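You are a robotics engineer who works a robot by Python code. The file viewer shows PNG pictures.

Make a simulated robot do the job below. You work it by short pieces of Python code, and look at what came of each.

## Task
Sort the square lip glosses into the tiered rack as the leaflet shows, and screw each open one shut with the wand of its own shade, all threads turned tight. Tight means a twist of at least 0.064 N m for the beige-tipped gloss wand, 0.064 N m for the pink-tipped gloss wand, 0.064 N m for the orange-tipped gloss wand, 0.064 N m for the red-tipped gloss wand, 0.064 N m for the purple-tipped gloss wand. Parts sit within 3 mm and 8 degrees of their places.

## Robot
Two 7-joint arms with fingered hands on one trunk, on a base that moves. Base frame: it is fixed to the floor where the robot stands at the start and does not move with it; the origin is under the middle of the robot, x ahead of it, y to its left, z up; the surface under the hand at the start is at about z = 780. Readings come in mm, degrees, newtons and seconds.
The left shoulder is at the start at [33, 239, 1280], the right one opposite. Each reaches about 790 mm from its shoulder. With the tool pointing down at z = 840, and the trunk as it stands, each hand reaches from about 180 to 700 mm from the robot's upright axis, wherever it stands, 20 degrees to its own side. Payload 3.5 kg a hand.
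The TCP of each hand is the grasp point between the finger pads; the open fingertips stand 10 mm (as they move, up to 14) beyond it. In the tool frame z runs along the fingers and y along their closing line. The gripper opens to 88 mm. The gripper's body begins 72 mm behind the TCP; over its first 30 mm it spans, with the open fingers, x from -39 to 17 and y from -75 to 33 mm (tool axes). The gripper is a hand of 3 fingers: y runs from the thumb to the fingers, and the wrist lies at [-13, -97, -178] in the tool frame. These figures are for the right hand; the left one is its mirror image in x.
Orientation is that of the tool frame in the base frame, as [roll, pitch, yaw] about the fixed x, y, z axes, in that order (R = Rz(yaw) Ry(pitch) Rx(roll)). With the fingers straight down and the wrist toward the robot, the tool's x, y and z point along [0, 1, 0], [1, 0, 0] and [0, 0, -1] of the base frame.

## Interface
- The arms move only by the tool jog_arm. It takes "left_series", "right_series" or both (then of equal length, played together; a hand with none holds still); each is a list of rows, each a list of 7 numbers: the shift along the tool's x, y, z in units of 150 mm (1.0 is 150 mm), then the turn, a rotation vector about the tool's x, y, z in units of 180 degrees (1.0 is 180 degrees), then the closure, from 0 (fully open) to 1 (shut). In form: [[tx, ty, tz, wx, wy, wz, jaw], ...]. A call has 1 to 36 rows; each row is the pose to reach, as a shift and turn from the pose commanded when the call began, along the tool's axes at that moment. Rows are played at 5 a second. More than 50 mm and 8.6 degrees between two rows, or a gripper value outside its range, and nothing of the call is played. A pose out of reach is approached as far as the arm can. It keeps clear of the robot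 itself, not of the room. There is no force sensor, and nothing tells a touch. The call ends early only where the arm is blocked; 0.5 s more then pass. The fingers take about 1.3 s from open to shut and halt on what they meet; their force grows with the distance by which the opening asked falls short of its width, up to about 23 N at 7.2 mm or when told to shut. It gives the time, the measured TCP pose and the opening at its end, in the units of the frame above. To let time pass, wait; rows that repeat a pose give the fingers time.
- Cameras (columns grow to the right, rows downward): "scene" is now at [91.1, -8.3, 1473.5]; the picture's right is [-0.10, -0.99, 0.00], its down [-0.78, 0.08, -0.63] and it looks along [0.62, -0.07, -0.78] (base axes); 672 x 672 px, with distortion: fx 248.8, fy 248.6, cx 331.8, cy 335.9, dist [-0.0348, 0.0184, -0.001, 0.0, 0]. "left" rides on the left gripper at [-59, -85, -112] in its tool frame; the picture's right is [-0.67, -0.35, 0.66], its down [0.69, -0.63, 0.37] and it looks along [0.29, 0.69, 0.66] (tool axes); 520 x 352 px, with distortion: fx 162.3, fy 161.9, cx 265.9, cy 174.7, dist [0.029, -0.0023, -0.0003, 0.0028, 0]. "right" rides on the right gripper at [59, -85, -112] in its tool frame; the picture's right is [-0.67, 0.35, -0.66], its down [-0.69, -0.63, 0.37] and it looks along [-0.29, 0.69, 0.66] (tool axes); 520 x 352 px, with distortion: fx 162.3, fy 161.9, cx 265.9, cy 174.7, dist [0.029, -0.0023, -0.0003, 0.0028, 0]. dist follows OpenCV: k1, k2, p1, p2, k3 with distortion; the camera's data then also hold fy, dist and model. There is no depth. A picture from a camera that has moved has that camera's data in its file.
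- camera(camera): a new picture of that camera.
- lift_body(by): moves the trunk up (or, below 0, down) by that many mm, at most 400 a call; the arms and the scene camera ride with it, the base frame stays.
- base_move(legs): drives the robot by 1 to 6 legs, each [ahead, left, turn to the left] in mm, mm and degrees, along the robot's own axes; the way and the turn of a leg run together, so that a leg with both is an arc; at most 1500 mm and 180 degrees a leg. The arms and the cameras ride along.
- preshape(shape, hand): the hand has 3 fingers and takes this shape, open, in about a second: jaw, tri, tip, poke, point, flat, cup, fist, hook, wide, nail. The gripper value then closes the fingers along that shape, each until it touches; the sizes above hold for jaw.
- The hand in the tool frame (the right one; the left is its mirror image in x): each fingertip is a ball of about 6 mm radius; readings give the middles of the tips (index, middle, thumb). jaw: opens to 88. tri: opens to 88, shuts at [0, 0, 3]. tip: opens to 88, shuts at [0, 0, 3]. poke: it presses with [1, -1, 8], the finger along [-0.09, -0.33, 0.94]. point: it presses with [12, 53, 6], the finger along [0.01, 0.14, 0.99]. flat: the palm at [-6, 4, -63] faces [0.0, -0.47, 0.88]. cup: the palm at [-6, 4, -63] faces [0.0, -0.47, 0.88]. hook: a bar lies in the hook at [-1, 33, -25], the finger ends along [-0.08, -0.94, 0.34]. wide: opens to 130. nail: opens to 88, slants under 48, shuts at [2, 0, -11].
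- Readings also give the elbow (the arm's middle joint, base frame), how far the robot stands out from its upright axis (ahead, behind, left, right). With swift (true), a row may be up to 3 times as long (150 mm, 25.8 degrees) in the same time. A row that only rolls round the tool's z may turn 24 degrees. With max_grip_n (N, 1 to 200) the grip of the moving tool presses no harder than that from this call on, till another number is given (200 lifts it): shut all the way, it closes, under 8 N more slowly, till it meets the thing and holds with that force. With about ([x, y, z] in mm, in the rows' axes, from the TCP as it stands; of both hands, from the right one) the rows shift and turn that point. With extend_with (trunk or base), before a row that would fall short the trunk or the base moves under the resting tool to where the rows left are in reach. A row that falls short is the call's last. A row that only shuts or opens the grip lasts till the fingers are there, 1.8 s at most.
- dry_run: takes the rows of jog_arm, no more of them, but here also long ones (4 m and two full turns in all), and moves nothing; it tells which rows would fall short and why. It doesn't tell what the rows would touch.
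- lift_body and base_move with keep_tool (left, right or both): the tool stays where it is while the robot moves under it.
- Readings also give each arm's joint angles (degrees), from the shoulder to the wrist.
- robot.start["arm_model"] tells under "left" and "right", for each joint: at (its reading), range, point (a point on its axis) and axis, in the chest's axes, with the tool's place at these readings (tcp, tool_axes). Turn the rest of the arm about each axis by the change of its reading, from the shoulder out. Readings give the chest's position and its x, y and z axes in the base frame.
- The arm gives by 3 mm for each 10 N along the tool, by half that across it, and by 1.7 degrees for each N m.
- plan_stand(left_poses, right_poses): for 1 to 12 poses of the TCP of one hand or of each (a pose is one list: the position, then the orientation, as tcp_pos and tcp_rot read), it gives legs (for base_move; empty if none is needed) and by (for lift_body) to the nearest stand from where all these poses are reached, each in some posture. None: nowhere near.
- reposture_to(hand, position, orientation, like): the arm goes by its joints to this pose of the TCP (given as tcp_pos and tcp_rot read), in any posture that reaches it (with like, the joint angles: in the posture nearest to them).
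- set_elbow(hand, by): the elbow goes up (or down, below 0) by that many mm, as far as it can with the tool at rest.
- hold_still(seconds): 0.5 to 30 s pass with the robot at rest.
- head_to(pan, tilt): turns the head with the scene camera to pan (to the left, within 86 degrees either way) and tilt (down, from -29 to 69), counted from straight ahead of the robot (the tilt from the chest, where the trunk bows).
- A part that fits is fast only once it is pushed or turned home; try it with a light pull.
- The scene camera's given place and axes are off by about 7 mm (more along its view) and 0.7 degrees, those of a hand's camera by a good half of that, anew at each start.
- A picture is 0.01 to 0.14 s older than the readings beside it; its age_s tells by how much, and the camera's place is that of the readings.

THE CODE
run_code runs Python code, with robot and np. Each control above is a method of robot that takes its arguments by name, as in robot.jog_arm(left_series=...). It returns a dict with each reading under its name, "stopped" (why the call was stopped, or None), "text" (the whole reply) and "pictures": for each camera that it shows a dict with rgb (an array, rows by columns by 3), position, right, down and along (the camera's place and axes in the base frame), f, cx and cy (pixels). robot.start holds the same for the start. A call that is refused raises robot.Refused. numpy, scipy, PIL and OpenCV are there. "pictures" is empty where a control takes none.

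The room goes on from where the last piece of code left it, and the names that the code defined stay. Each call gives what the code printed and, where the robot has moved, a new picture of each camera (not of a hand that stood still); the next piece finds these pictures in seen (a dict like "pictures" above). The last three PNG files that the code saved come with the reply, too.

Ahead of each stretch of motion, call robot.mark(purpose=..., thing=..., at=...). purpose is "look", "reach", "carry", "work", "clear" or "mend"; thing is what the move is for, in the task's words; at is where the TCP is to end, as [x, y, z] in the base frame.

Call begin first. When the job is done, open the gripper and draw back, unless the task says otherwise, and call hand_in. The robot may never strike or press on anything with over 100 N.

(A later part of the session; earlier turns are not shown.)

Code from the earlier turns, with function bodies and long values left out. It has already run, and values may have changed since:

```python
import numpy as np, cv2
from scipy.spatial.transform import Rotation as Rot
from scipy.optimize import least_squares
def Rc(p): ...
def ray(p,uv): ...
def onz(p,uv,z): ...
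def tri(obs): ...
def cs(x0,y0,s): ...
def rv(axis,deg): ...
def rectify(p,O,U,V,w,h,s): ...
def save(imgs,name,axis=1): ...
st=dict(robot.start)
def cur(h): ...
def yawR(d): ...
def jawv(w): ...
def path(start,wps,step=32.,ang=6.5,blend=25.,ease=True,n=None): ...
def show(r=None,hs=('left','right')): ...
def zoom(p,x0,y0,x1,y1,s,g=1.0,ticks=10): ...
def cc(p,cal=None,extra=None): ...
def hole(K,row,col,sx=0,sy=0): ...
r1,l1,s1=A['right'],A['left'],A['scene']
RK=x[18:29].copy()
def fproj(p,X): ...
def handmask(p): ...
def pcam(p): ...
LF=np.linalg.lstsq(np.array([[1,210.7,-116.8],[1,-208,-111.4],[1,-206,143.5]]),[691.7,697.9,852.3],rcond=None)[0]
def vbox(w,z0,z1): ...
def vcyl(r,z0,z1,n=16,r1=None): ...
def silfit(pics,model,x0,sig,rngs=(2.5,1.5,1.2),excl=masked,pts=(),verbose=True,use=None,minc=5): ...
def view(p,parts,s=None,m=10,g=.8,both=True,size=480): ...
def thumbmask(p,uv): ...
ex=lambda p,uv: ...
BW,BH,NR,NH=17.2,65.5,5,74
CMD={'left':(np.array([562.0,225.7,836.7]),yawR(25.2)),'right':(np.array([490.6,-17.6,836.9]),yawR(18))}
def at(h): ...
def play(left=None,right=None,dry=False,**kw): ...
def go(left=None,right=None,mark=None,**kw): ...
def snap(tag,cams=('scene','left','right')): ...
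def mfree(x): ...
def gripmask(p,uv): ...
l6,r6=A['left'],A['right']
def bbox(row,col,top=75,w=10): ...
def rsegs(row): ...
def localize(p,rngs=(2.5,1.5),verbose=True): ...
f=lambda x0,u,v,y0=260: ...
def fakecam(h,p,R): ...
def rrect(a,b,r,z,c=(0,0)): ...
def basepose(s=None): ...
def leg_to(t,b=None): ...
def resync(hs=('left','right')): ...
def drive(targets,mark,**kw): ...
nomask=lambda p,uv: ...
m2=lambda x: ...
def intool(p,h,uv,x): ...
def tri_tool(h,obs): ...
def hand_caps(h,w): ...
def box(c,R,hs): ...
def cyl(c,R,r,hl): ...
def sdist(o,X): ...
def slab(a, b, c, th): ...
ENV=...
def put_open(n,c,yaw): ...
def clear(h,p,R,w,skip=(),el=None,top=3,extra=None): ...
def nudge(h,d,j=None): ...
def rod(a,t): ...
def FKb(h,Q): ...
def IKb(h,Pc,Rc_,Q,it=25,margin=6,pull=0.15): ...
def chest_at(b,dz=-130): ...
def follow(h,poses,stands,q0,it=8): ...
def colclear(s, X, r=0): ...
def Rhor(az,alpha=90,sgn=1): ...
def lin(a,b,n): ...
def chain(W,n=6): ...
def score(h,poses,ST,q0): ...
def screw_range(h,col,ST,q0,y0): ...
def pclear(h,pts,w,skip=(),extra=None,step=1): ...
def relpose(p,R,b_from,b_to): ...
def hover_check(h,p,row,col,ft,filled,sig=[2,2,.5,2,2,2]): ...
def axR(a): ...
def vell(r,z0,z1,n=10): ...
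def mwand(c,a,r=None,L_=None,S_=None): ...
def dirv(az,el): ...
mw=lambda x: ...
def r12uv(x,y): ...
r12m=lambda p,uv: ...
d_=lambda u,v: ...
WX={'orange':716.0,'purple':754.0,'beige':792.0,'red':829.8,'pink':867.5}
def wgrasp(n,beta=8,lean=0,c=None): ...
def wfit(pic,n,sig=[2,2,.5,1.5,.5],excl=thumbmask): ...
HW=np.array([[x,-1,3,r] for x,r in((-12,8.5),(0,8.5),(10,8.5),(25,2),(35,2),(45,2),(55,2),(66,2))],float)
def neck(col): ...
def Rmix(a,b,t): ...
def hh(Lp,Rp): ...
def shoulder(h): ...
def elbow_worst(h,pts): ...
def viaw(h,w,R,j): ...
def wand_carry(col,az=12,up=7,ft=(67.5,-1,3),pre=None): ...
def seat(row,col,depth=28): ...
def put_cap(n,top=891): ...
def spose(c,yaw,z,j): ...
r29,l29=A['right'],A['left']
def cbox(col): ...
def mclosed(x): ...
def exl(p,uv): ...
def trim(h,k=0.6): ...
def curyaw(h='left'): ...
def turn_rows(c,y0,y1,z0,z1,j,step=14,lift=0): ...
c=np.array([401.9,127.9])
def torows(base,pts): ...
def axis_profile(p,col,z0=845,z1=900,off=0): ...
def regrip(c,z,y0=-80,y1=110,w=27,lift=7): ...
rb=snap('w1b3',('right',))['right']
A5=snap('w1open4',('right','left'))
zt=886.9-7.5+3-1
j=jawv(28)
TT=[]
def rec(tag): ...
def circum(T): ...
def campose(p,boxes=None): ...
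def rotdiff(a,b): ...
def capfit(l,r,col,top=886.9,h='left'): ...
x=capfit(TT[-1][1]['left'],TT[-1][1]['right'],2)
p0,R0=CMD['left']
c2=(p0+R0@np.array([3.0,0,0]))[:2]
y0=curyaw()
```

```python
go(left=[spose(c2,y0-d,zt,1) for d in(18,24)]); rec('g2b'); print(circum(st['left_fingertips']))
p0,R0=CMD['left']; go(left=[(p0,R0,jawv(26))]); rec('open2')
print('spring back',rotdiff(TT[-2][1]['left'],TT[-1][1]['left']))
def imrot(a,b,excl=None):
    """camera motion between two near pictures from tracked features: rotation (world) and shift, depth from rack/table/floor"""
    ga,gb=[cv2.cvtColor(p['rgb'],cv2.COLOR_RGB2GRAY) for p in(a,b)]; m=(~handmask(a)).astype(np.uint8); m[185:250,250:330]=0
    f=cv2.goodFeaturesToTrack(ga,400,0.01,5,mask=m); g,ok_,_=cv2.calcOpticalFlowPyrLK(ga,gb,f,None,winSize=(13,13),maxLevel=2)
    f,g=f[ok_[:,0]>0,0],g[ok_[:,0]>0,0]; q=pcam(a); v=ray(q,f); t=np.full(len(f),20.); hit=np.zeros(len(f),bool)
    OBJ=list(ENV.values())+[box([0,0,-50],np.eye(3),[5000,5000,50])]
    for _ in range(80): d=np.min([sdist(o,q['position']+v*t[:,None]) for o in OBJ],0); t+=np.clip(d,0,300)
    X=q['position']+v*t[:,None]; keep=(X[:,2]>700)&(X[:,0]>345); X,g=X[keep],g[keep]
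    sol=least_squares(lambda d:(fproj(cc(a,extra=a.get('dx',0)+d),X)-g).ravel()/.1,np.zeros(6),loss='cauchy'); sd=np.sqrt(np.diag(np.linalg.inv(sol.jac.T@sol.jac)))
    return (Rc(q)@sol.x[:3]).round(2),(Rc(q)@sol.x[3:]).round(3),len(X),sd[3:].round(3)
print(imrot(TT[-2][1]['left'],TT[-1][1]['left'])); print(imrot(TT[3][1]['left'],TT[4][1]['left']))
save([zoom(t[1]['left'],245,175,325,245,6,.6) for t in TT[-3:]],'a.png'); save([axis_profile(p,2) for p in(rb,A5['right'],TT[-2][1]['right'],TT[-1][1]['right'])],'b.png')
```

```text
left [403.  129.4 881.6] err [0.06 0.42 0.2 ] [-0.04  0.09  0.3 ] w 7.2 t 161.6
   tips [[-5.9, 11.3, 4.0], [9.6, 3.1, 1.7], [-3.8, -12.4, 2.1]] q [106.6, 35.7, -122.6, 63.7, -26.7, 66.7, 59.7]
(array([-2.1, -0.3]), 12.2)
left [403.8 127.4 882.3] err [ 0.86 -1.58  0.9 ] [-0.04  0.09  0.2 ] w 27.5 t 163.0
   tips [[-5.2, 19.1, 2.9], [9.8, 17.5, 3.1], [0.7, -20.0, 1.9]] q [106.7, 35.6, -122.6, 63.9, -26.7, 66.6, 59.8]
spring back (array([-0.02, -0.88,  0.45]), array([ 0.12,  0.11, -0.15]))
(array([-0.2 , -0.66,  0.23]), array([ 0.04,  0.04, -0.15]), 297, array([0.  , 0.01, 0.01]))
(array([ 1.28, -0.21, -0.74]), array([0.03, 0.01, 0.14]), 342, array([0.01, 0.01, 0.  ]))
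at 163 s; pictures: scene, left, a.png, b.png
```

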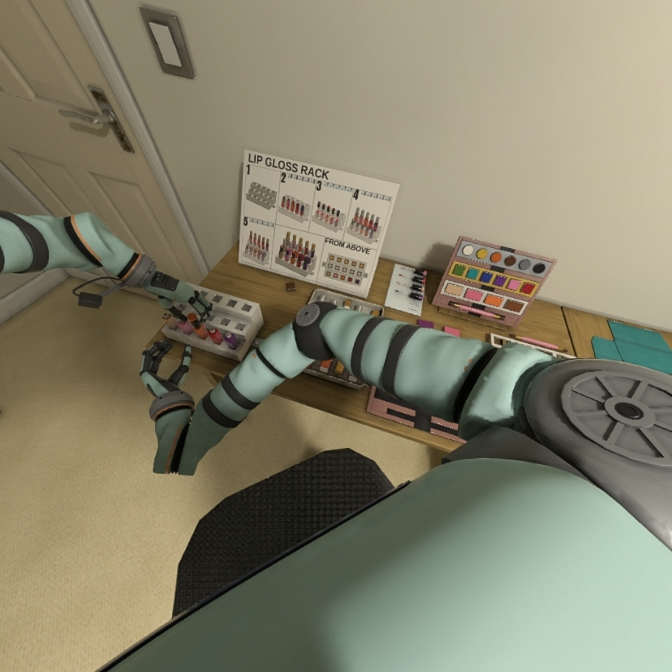

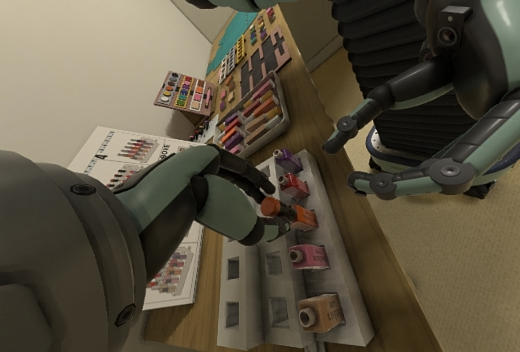

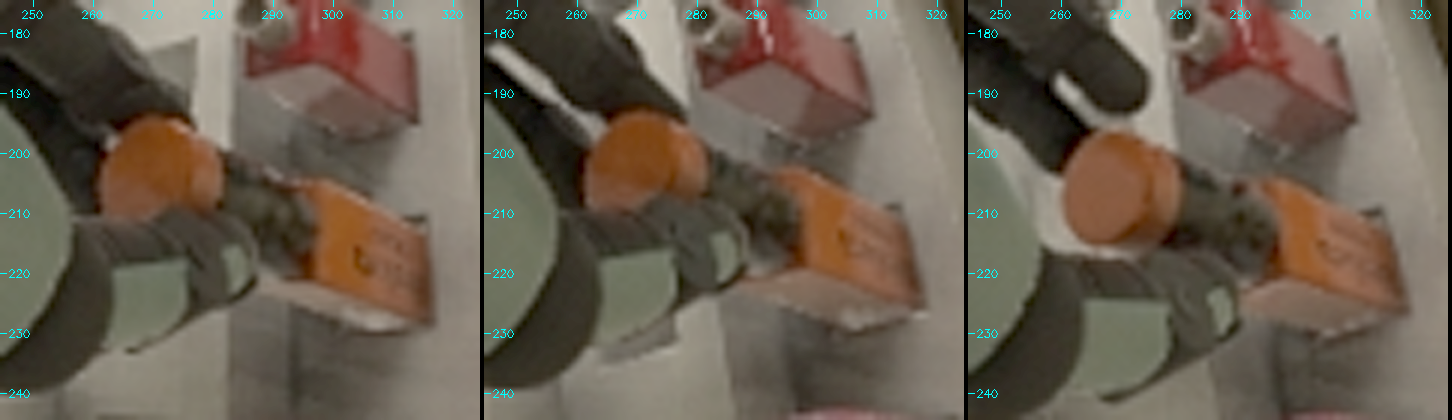

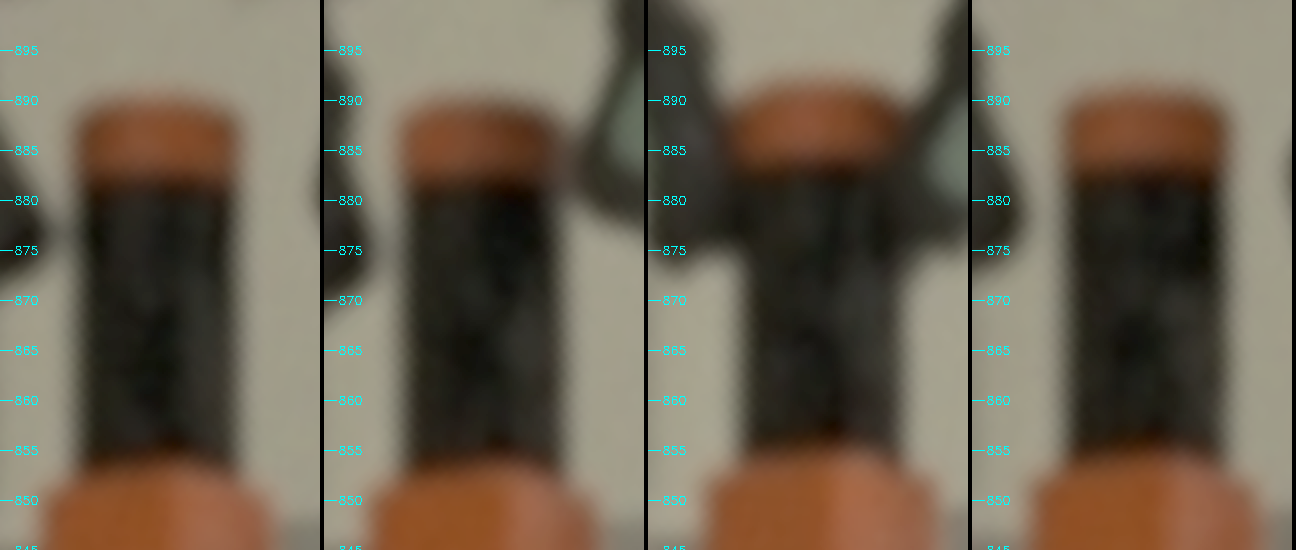

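```python
def mtilt(x,gap=1.2):
    R=Rot.from_rotvec(np.radians([x[3],x[4],0])).as_matrix()@rv([0,0,1],x[5]); b=np.array(x[:3]); g=x[6] if len(x)>6 else gap
    return [b+V@R.T for V in(vbox(BW,27,BH),vcyl(8.2,BH+g,BH+g+26),vcyl(8.7,BH+g+26,BH+g+33))]
lA,rA=TT[-1][1]['left'],TT[-1][1]['right']
for p in(lA,rA): p['boxes']=[cbox(k) for k in range(5)]; localize(p); p['boxes']=[]
x=silfit([lA,rA],mtilt,np.r_[seat(0,2),0,0,0,1.2],[1,1,1.5,2,2,6,1],excl=thumbmask,rngs=(3,2,1.5)); print(x[:3]-seat(0,2))
save([view(p,mtilt(x),size=500) for p in(lA,rA)],'a.png')
for n in('pink','red'): put_cap(n,887)
for az in(-10,0,10,20,30):
    for al in(90,75):
        R=Rhor(az,al); p=np.r_[seat(0,2)[:2],873]-R@np.array([-1,-.5,4]); print(az,al,clear('right',p,R,15,skip=['c_orange','o_orange'],top=2),clear('right',p,R,23,skip=['c_orange','o_orange'],top=1))
for n in('pink','red'): del ENV['c_'+n]
```

```text
loc left [ 0.25 -0.06  0.42  0.03  0.    0.  ] 73 0.62
loc right [ 0.02 -1.14 -1.79  0.06  0.01 -0.07] 59 0.89
[403.78 128.12 786.49  -0.32  -0.29   1.18   2.7 ] sd [0.41 0.36 0.17 0.29 0.32 2.62 0.28] n [33, 74] rms 0.78
[ 2.49 -0.44  0.56]
-10 90 [(1.1, 'c_pink', 'idx1'), (6.1, 'o_pinkneck', 'idx1')] [(-2.7, 'c_pink', 'idx0')]
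-10 75 [(-0.1, 'c_pink', 'mid1'), (8.6, 'o_pinkneck', 'idx0')] [(-3.7, 'c_pink', 'mid1')]
0 90 [(4.8, 'c_pink', 'idx0'), (9.7, 'o_pinkneck', 'idx0')] [(1.6, 'c_pink', 'idx0')]
0 75 [(3.4, 'c_pink', 'mid0'), (11.1, 'c_red', 'th0')] [(-0.1, 'c_pink', 'mid0')]
10 90 [(8.0, 'c_red', 'th0'), (8.9, 'c_pink', 'idx0')] [(4.3, 'c_red', 'th0')]
10 75 [(7.1, 'c_pink', 'mid0'), (7.9, 'c_red', 'th0')] [(4.2, 'c_pink', 'mid0')]
20 90 [(3.8, 'c_red', 'th1'), (11.5, 'o_redneck', 'th1')] [(0.3, 'c_red', 'th1')]
20 75 [(3.7, 'c_red', 'th1'), (10.6, 'c_pink', 'mid0')] [(0.2, 'c_red', 'th1')]
30 90 [(-1.1, 'c_red', 'th1'), (7.3, 'o_redneck', 'th1')] [(-4.5, 'c_red', 'th1')]
30 75 [(-1.2, 'c_red', 'th1'), (12.6, 'o_redneck', 'th1')] [(-4.6, 'c_red', 'th1')]
at 163 s; pictures: a.png
```

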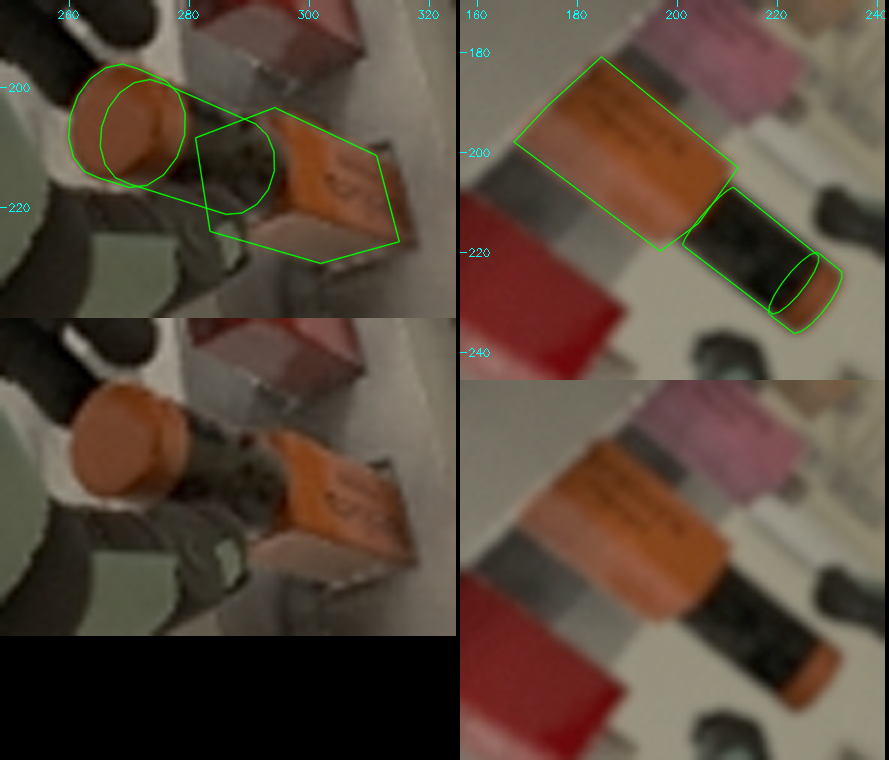

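```python
j=jawv(27)
go(left=[spose(c2,y,zt,j) for y in(-62,-48,-36,-32)]+[spose(c2,-32,zt,1)]+[spose(c2,y,zt-.5,1) for y in(-37,-44,-51,-56)],mark=('work','orange-tipped gloss wand: turn it tight')); rec('g3a'); print(circum(st['left_fingertips']))
cx=circum(st['left_fingertips'])[0][0]
if cx<2.5 and st['left_fingertips'][2][0]>-7:
    go(left=[spose(c2,y,zt-.5,1) for y in(-62,-68)]); rec('g3b'); print(circum(st['left_fingertips']))
save([zoom(t[1]['left'],245,175,325,245,6,.6) for t in TT[-3:]],'a.png')
```

```text
left [403.4 127.6 882.1] err [ 0.46 -1.38  1.2 ] [0.08 0.06 0.1 ] w 10.2 t 166.5
   tips [[-2.5, 11.9, 2.8], [9.9, 6.5, 3.6], [-3.7, -11.1, 2.5]] q [108.1, 39.5, -123.0, 72.0, -22.8, 52.9, 73.4]
(array([-0.2,  0.2]), 11.9)
left [404.7 127.4 881.2] err [ 1.76 -1.58  0.3 ] [0.19 0.08 0.2 ] w 10.1 t 167.4
   tips [[-3.4, 13.0, 2.3], [9.5, 6.1, 2.4], [-4.7, -11.2, 0.3]] q [106.3, 35.9, -121.5, 64.1, -28.2, 66.2, 60.9]
(array([-1.6,  0.8]), 12.4)
at 167 s; pictures: scene, left, a.png
```

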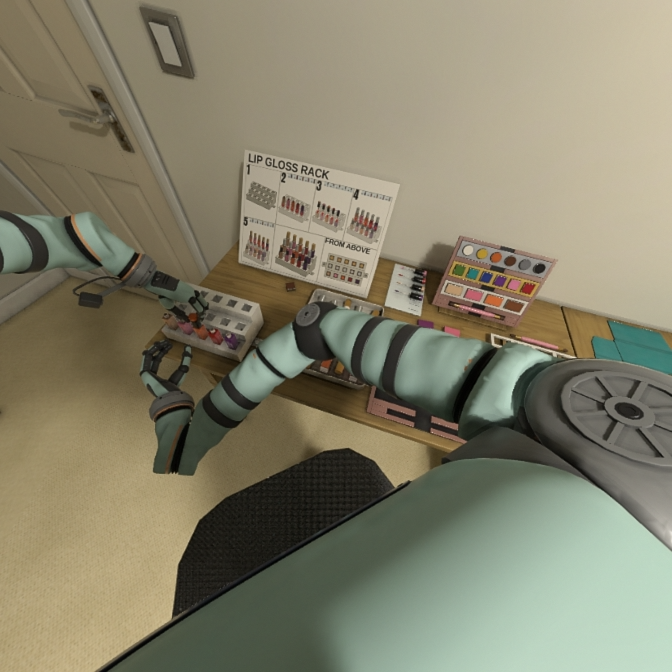

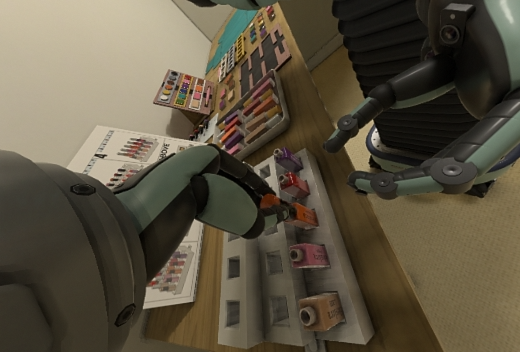

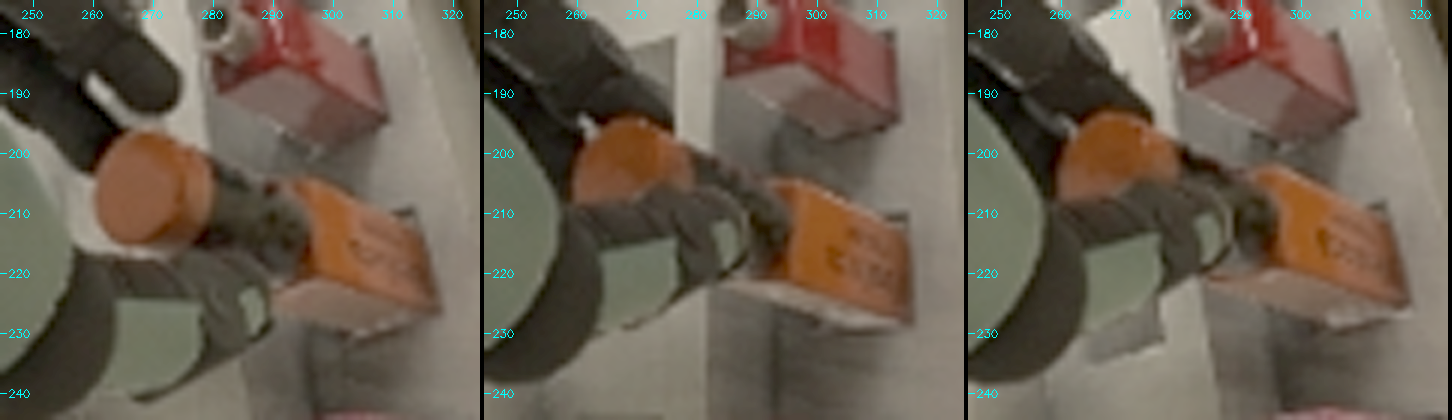

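```python
p0,R0=CMD['left']; go(left=[(p0,R0,jawv(26))]); rec('open3')
print(imrot(TT[-2][1]['left'],TT[-1][1]['left']))
print('vs earlier open at the same pose',imrot([t for t in TT if t[0]=='open2'][0][1]['left'],TT[-1][1]['left']))
lA=TT[-1][1]['left']; lA['boxes']=[cbox(k) for k in range(5)]; localize(lA); lA['boxes']=[]
x=silfit([lA],mtilt,np.r_[seat(0,2),0,0,0,1.2],[.7,.7,.5,1,1,6,1],excl=thumbmask,rngs=(2,1.5,1.2)); print(x[:3]-seat(0,2))
save([view(lA,mtilt(x),size=600)],'a.png'); save([axis_profile(p,2) for p in(r29,rb,A5['right'],TT[-2][1]['right'],TT[-1][1]['right'])],'b.png')
```

```text
left [404.5 126.9 880.8] err [ 1.56 -2.08 -0.1 ] [ 0.07  0.35 -0.1 ] w 27.8 t 168.7
   tips [[-5.5, 18.6, 2.1], [9.8, 19.2, 2.5], [-1.1, -20.0, 1.8]] q [106.3, 35.8, -121.6, 63.9, -28.3, 66.5, 60.8]
(array([ 0.13, -0.31, -0.31]), array([ 0.01,  0.07, -0.15]), 302, array([0.01, 0.01, 0.01]))
vs earlier open at the same pose (array([ 0.62, -0.72, -0.14]), array([0.32, 0.06, 0.03]), 295, array([0.01, 0.01, 0.01]))
loc left [ 0.24  1.38  1.24 -0.01 -0.   -0.02] 74 0.68
[399.68 130.18 785.85  -0.     0.49   1.28   5.68] sd [0.65 0.45 0.52 0.63 0.95 2.17 1.32] n [36] rms 0.98
[-1.62  1.62 -0.08]
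at 169 s; pictures: scene, left, a.png, b.png
```

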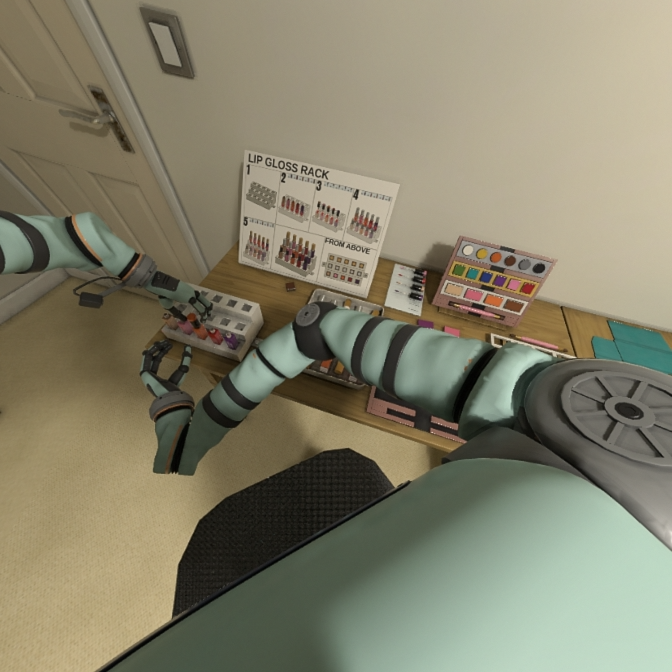

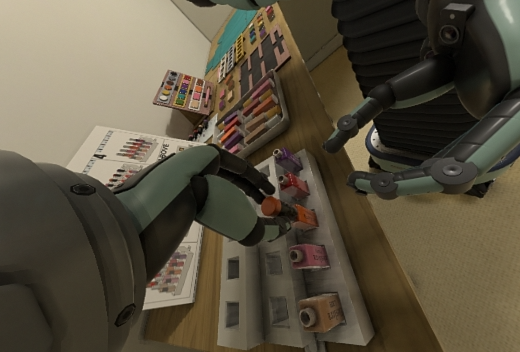

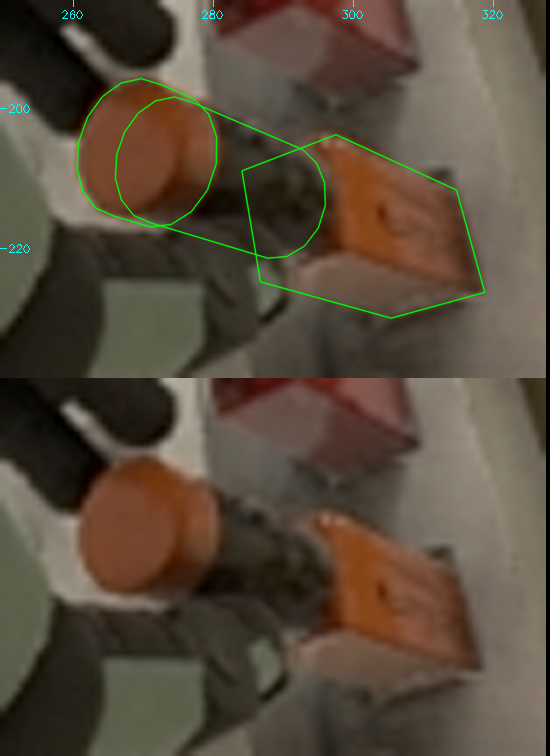

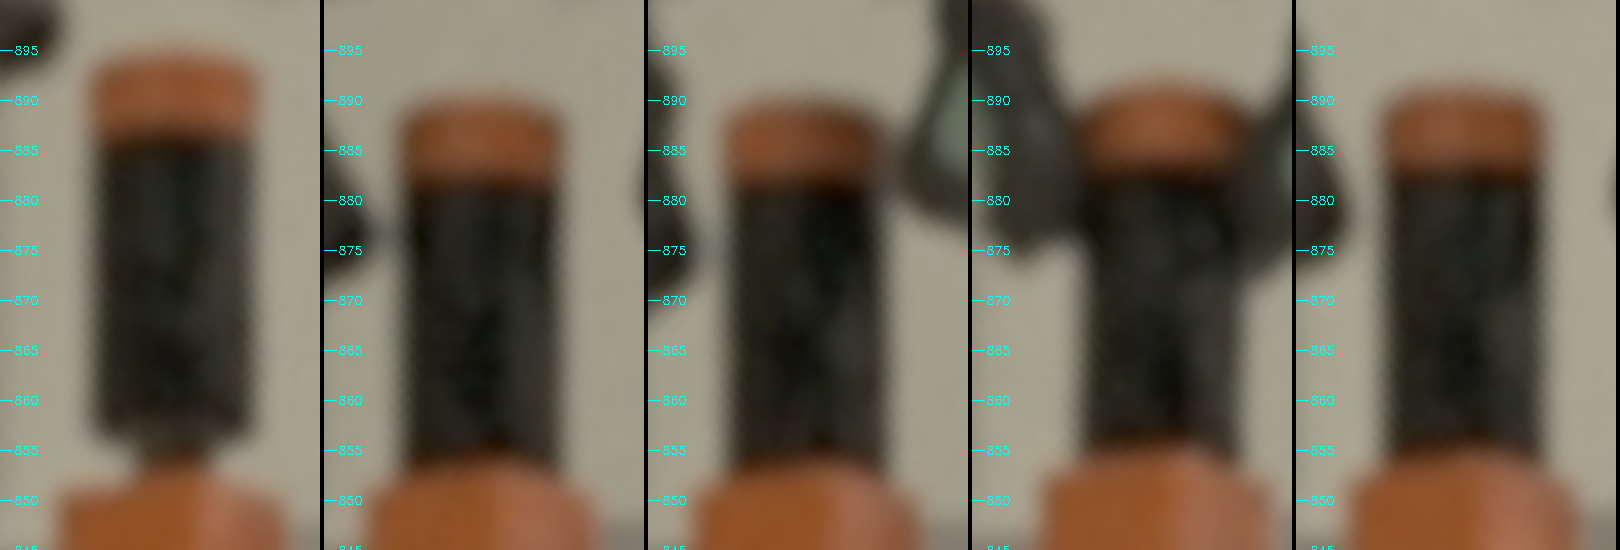

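```python
def leafview(p,y1,y0,z1,z0,s):
    O=np.array([LF[0]+LF[1]*y1+LF[2]*(z1-900),y1,z1]); U=np.array([-LF[1],-1,0]);V=np.array([-LF[2],0,-1]);V/=np.linalg.norm(V)
    return rectify(pcam(p),O,U,V,y1-y0,(z1-z0)*np.hypot(1,LF[2]),s)
save([leafview(l1,110,-20,890,795,6),leafview(l6,110,-20,890,795,6)],'a.png')
rA=TT[-1][1]['right']; bx=(130,170,250,260); save([zoom(p,*bx,6,.7) for p in(A5['right'],rA)],'b.png')
d=(rA['rgb'].astype(int)-A5['right']['rgb'].astype(int)); save(zoom(np.clip(128+2*d,0,255).astype(np.uint8),60,130,280,320,4),'c.png')
```

```text
at 169 s; pictures: a.png, b.png, c.png
```

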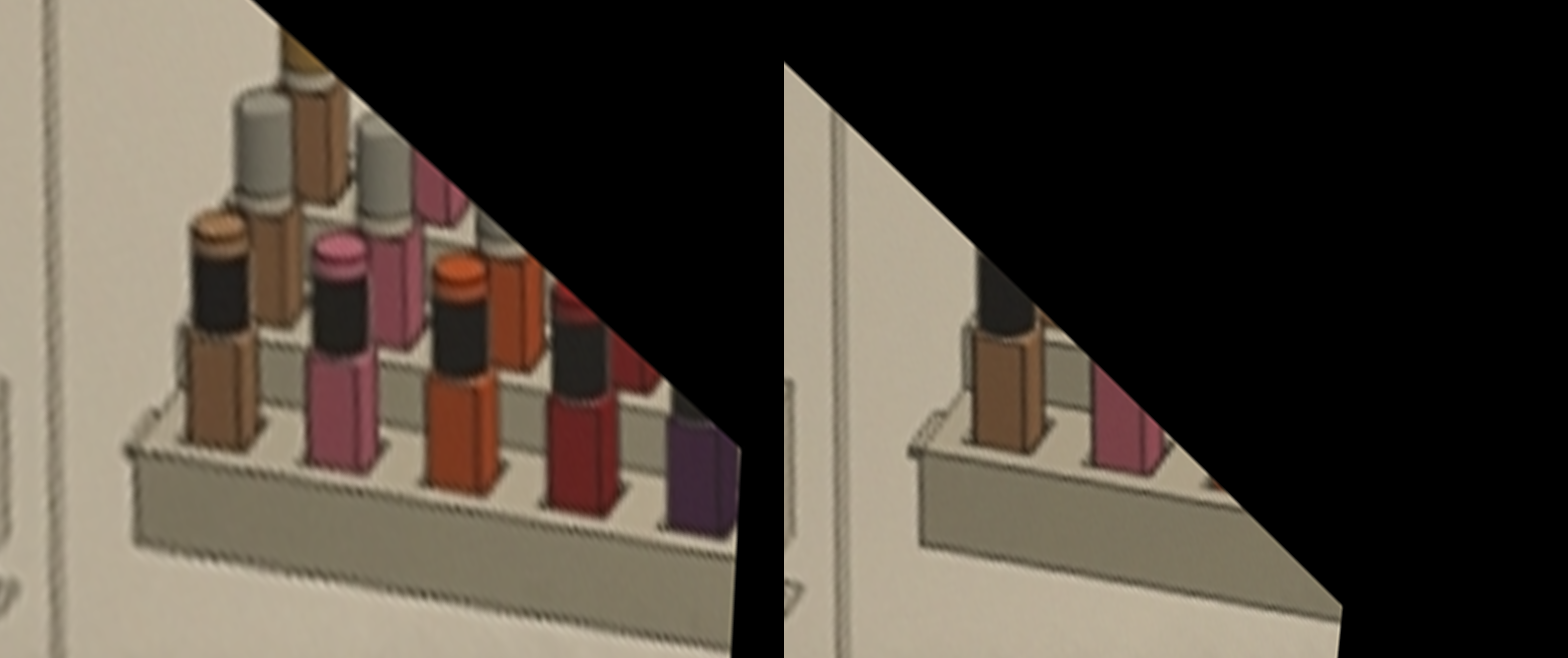

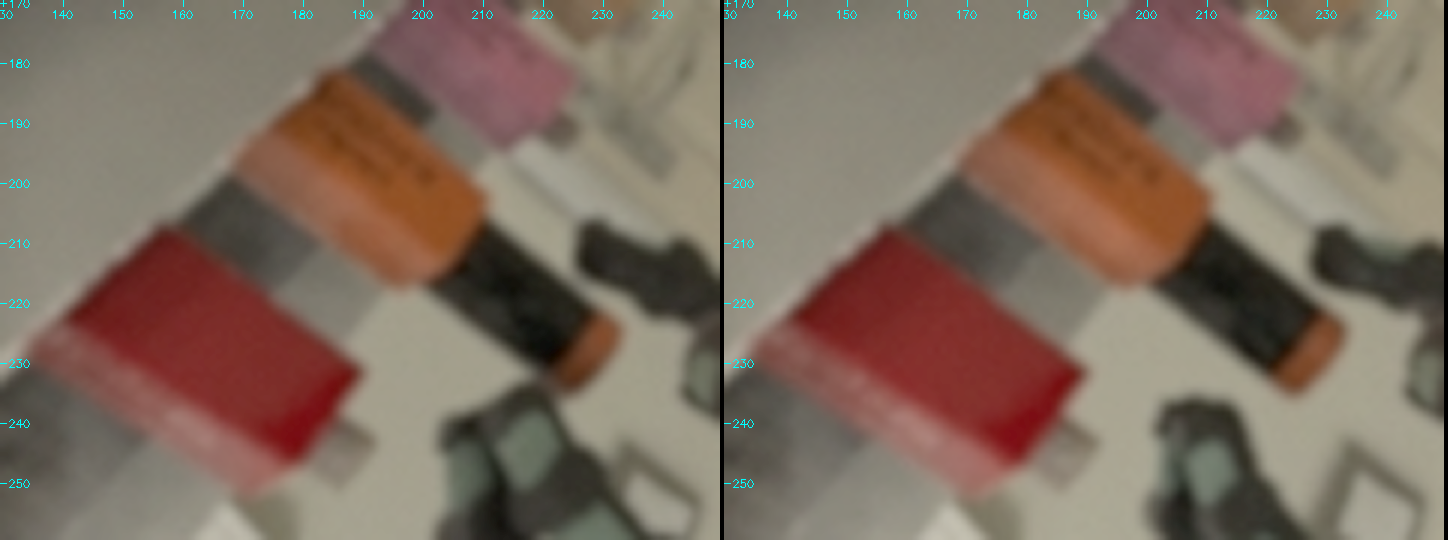

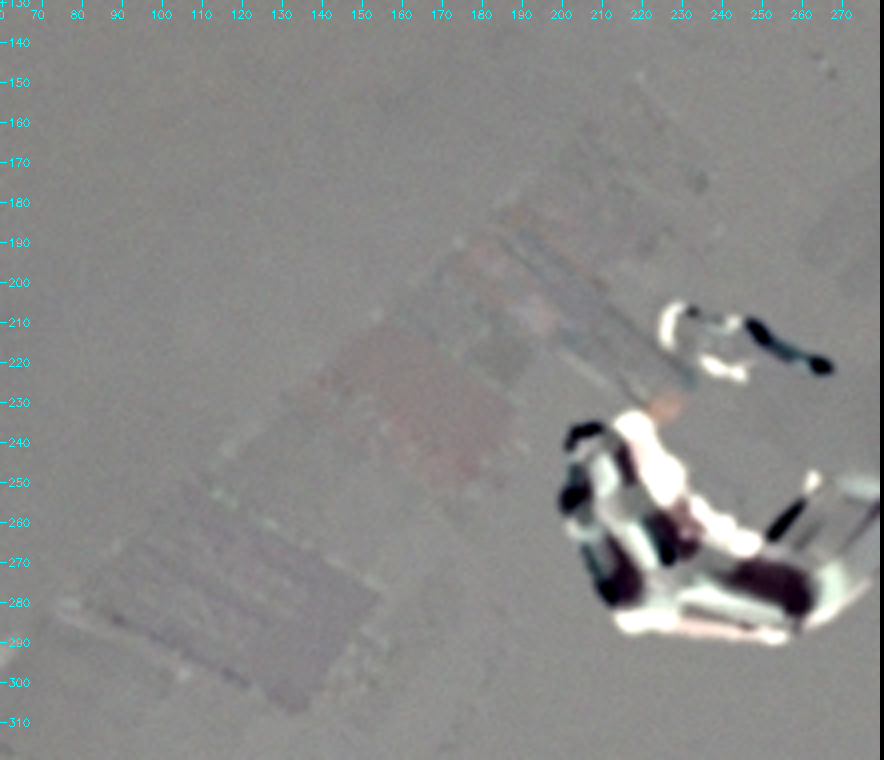

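```python
put_cap('orange',887)
def obs_pose(col): return (np.array([395,hole(RK,0,col)[1]+95,928]),yawR(-40),jawv(30))
def to_wand(n,beta=8):
    p,R=wgrasp(n,beta); p0,R0=CMD['right']; j=jawv(27)
    W=[(p0+[10,-25,55],R0,j),(p0+[70,-75,95],Rmix(R0,R,.12),j),viaw('right',[480,-195,1060],Rmix(R0,R,.58),j),(p+[-25,12,95],R,j),(p+[-2,0,30],R,j),(p+[-1.5,0,10],R,j)]
    return path(at('right'),W,step=42,ang=6.8,blend=25)+[(p+[-1.5,0,5.5],R,j),(p+[-1.5,0,4],R,j)],p,R
Rp,gp,gR=to_wand('purple')
p0,R0=CMD['left']; o=obs_pose(4)
Lp=path(at('left'),[(p0+[0,0,35],R0,jawv(27)),o],step=14,blend=10)
print(len(Rp),pclear('right',Rp[:-6],27),pclear('right',Rp,27),elbow_worst('right',Rp),hh(Lp,Rp),pclear('left',Lp[2:],27))
go(Lp,Rp,mark=('reach','purple-tipped gloss wand',gp)); show(); A=snap('atw2',('right','left')); r30,l30=A['right'],A['left']
def findtip(p,X,rad=7):
    """colour blob of a wand tip near the projection of X"""
    u=fproj(pcam(p),[X])[0]; x0,y0=(u-rad-5).astype(int); W=p['rgb'][y0:y0+2*rad+11,x0:x0+2*rad+11].astype(float); bg=np.median(W.reshape(-1,3),0)
    ch=W/W.sum(-1,keepdims=True)-bg/bg.sum(); d=np.linalg.norm(ch,axis=-1); yy,xx=np.mgrid[:W.shape[0],:W.shape[1]]; d*=np.hypot(xx+x0-u[0],yy+y0-u[1])<rad+4
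    w=np.clip(d-.45*d.max(),0,None); return np.array([(w*xx).sum()/w.sum()+x0,(w*yy).sum()/w.sum()+y0]),u
def wand_check(p,n):
    uv,u=findtip(p,[WX[n],-290.4,793.5]); X=onz(pcam(p),[uv],793.5)[0]; T,R=cur('right'); print('tip seen',uv,'exp',u,X,'cap middle in tool',R.T@(X+[0,-61.5,0]-T))
    save(view(p,mwand(X+[0,-45,0],[0,-1,0]),m=25,size=600),'a.png'); return X
X=wand_check(r30,'purple')
```

```text
30 (23, (42.8, 'palette', 'mid0')) (29, (4.7, 'w_purple', 'idx0')) (array([ 286., -352.,  849.,  336.]), np.float64(326.0), np.float64(489.0)) (26, 5) (0, (12.5, 'c_orange', 'idx0'))
left [395.9 141.9 927.5] err [ 0.9  -1.64 -0.5 ] [ 0.08 -0.06 -0.1 ] w 28.4 t 175.8
right [ 753.6 -349.8  800. ] err [ 1.02  0.7  -0.54] [0.1 0.  0.1] w 25.3 t 175.8
left [395.9, 141.9, 927.5] [180.0, -0.1, 49.9] w 28.4 q [115.8, 46.5, -126.6, 82.4, -18.9, 40.9, 90.7] el [86.6, 168.2, 1259.7]
right [753.6, -349.8, 800.0] [172.0, -0.1, 90.1] w 25.3 q [11.5, 68.5, -17.5, 101.7, 42.8, -77.0, 99.4] el [482.3, -604.8, 1020.8]
t 175.8 chest [67.7, -290.5, 1144.0] base [54.6, -303.2, 43.2] stopped None
tip seen [207.77 163.91] exp [207.56 164.07] [ 754.27 -290.43  793.5 ] cap middle in tool [-2.14 -0.24  6.53]
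at 176 s; pictures: scene, right, left, a.png
```

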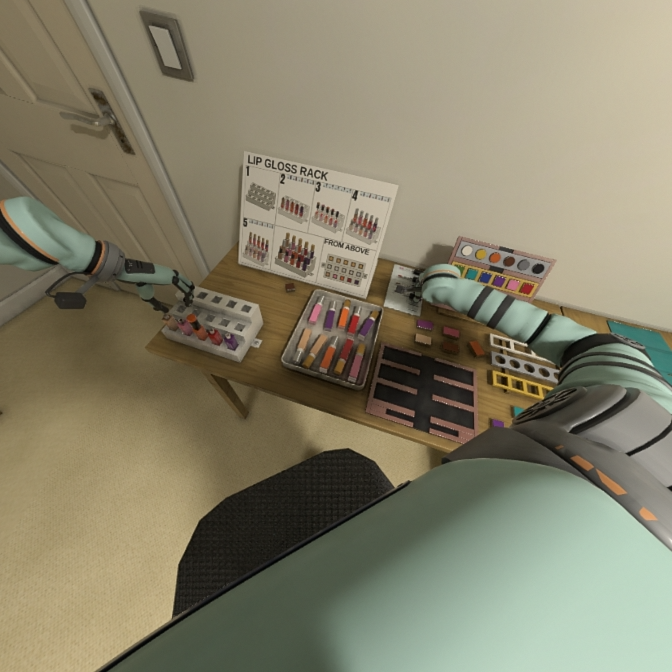

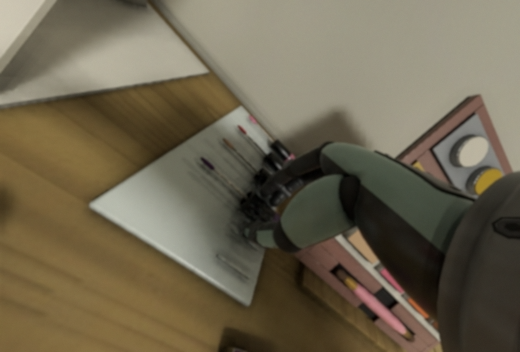

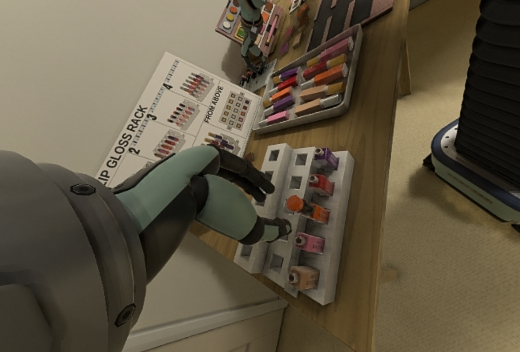

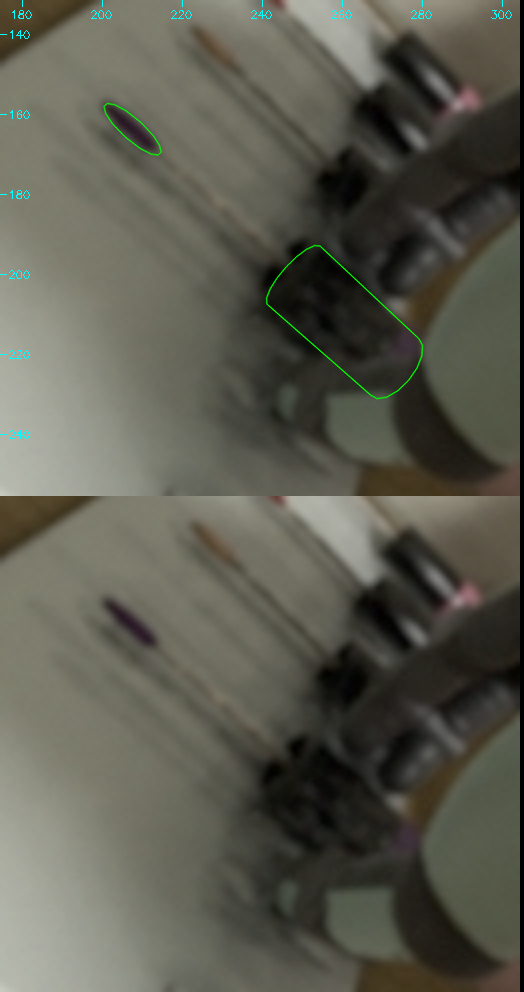

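```python
def wand_close(X,n):
    T,R=cur('right'); d=R.T@(X+[0,-61.5,0]-T)-np.array([-1,-0.5,3.8]); assert np.abs(d).max()<5; a=nudge('right',d,jawv(23))
    go(right=[a,a[:2]+(1.,)],mark=('reach',n+'-tipped gloss wand'),max_grip_n=12); print(st['right_fingertips']); assert 10<st['right_grip_width']<19; ENV.pop('w_'+n,None)
wand_close(X,'purple')
Rp,tgt,Rt=wand_carry(4,up=8,ft=(67.5,0.5,5.5))
print(len(Rp),pclear('right',Rp[3:],15,extra=HW,skip=['o_purple']),elbow_worst('right',Rp),hh([at('left')],Rp))
go(right=Rp,mark=('carry','purple-tipped gloss wand',tgt-[0,0,60])); A=snap('w2over'); rW,lW=A['right'],A['left']
def tipview(col,rW,lW):
    for p in(lW,): p['boxes']=[cbox(k) for k in range(5)]; localize(p); p['boxes']=[]
    out=[];BX=[]
    for p,s,m in((rW,14,24),(lW,20,17)):
        u=fproj(pcam(p),[neck(col)+[0,0,7]])[0].round().astype(int); bx=(u[0]-m,u[1]-m,u[0]+m,u[1]+m); BX.append(cs(bx[0],bx[1],s)); out.append(zoom(p,*bx,s,.7))
    save(out,'a.png'); w=out[0].shape[1]+4; return BX[0],(lambda u,v:BX[1](u-w,v))
fr,fl=tipview(4,rW,lW)
```

```text
right [ 753.9 -352.2  797.2] err [ 0.69 -0.56 -0.68] [0.1 0.  0.1] w 14.4 t 177.3
[[5.5, 11.8, 2.6], [-10.5, 13.1, 3.3], [0.2, -13.2, 2.0]]
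29 (25, (35.9, 'o_red', 'held')) (array([ 282., -359.,  848.,  341.]), np.float64(330.0), np.float64(414.0)) (42, 26)
right [397.4  46.3 936.1] err [-0.17 -0.61  0.67] [ 0.3   0.05 -0.2 ] w 12.9 t 183.9
loc left [-0.1   0.05  0.89  0.02 -0.02  0.04] 59 0.69
at 184 s; pictures: scene, right, a.png
```

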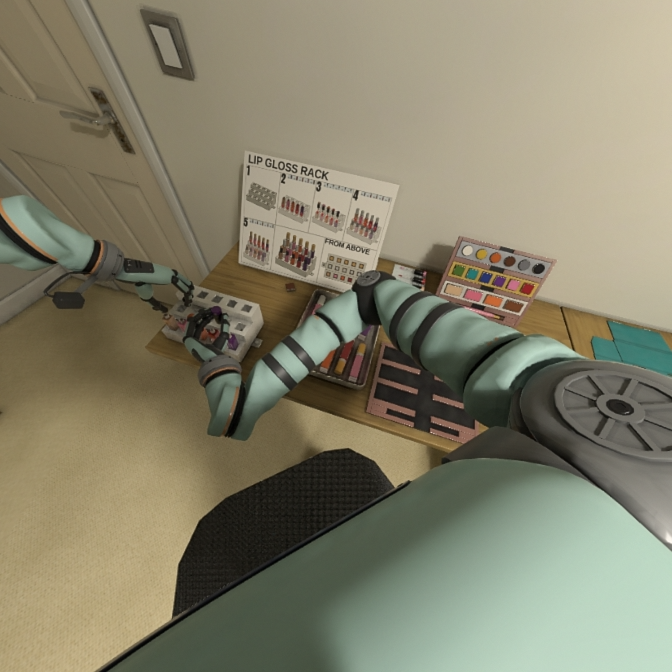

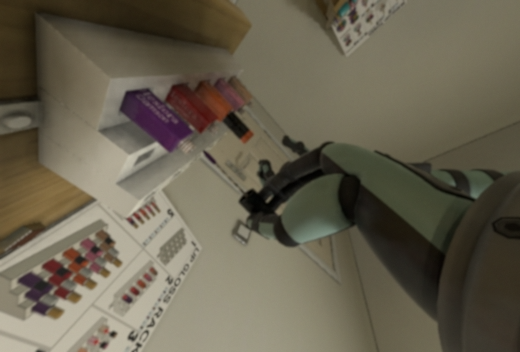

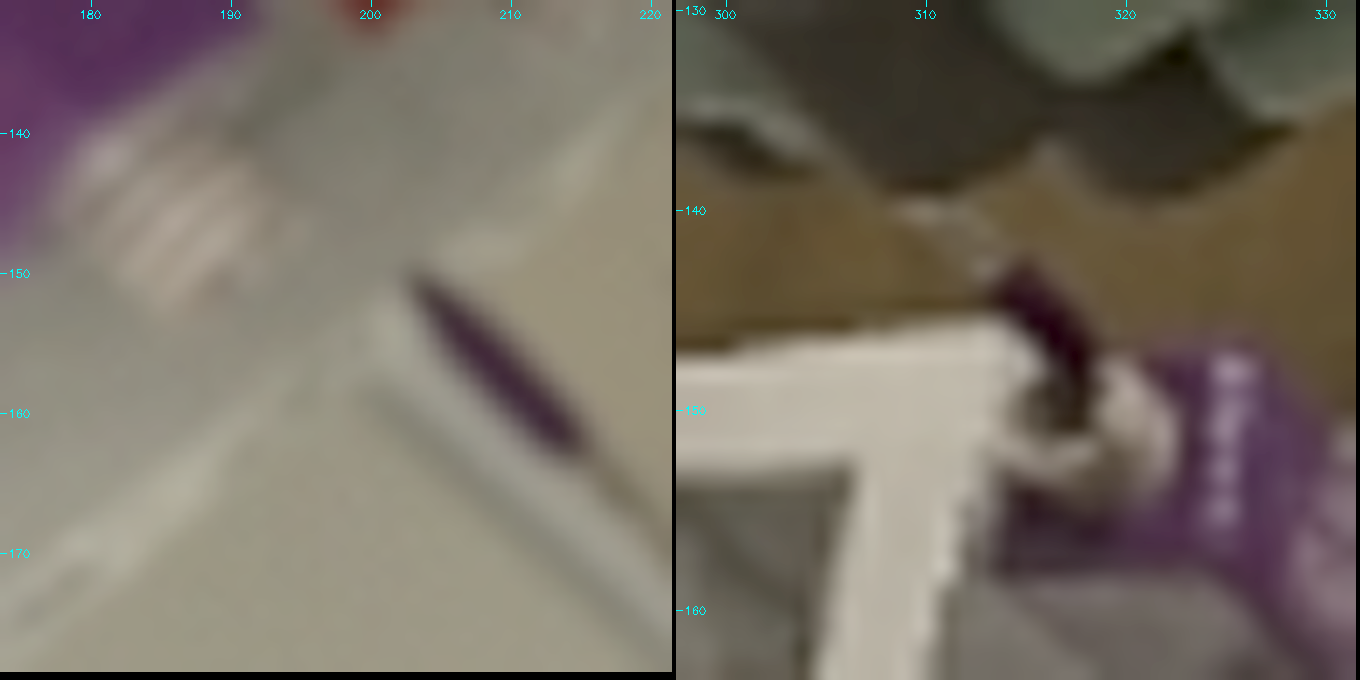

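```python
qr,ql=pcam(rW),pcam(lW)
tc,e1=tri([(qr,fr(497,365)),(ql,fl(1048,322))]); tt,e3=tri([(qr,fr(573,450)),(ql,fl(1008,272))]); nk,e2=tri([(qr,fr(237,275)),(ql,fl(1052,405))]); print('tip centre',tc,e1,'tip top',tt,e3,'neck',nk,e2,neck(4))
p,R=cur('right'); print(R.T@(tc-p),R.T@(tt-p))
save([zoom(lW,255,85,335,165,9,.7),zoom(rW,190,140,290,230,8,.6)],'a.png')
```

```text
tip centre [397.61  49.92 873.6 ] [array([ 0. , -0.1]), array([-0.1, -0.1])] tip top [397.75  49.36 879.57] [array([ 0. , -0.4]), array([-0.2, -0.2])] neck [404.11  48.54 860.52] [array([ 0. , -0.3]), array([-0.1, -0.1])] [402.84  48.54 859.93]
[62.52  3.17  0.93] [56.54  2.63  0.96]
at 184 s; pictures: a.png
```

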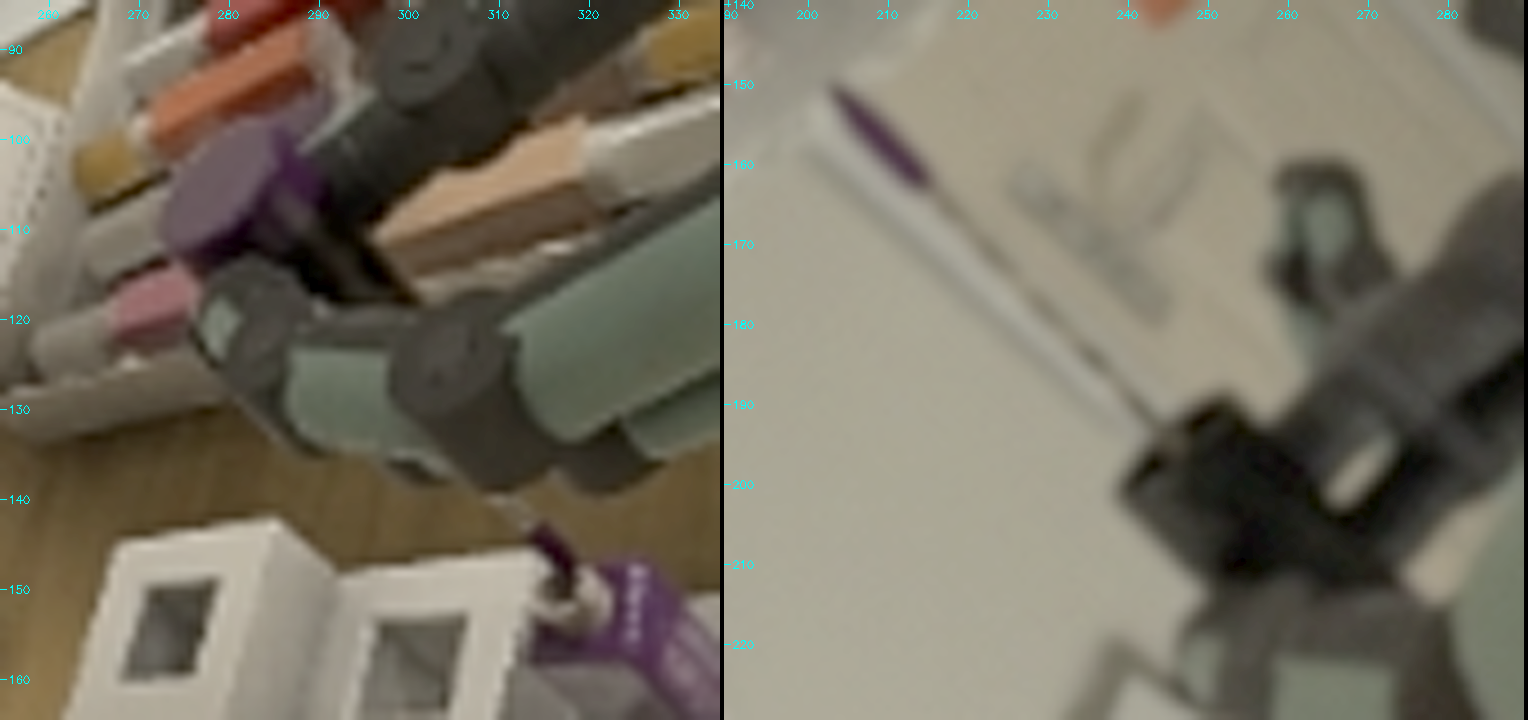

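```python
def wand_axis(tc,uvtop,ql): 
    top=onz(ql,[uvtop],tc[2]+78)[0]; ax=(top-tc)/np.linalg.norm(top-tc); print('top',top,'lean deg',np.degrees(ax[:2])); return ax
def align(tc,ax,nk,h='right'):
    """pose that stands the held thing upright with point tc over nk, at the same height"""
    p0,R0=CMD[h]; T,_=cur(h); v=np.cross(ax,[0,0,1]); D=Rot.from_rotvec(v).as_matrix()
    return p0+(np.r_[nk[:2],tc[2]]-(T+D@(tc-T))),D@R0
ax=wand_axis(tc,cs(255,85,9)(222,188),ql); pa,Ra=align(tc,ax,nk); p0,R0=CMD['right']; print(pa-p0)
go(right=[(p0+(pa-p0)*.6,Rmix(R0,Ra,.6),1),(pa,Ra,1),(pa-[0,0,1.5],Ra,1)],mark=('carry','purple-tipped gloss wand',pa-[0,0,60])); A=snap('w2over2',('right','left')); rW,lW=A['right'],A['left']; fr,fl=tipview(4,rW,lW)
```

```text
top [400.08  46.95 951.6 ] lean deg [ 1.81 -2.18]
[4.52 0.99 0.05]
right [402.5  48.9 934.7] err [0.41 1.   0.72] [-0.17 -0.05 -0.  ] w 12.4 t 184.9
loc left [-0.07 -0.11  0.86  0.03 -0.01  0.02] 58 0.6
at 185 s; pictures: scene, right, a.png
```

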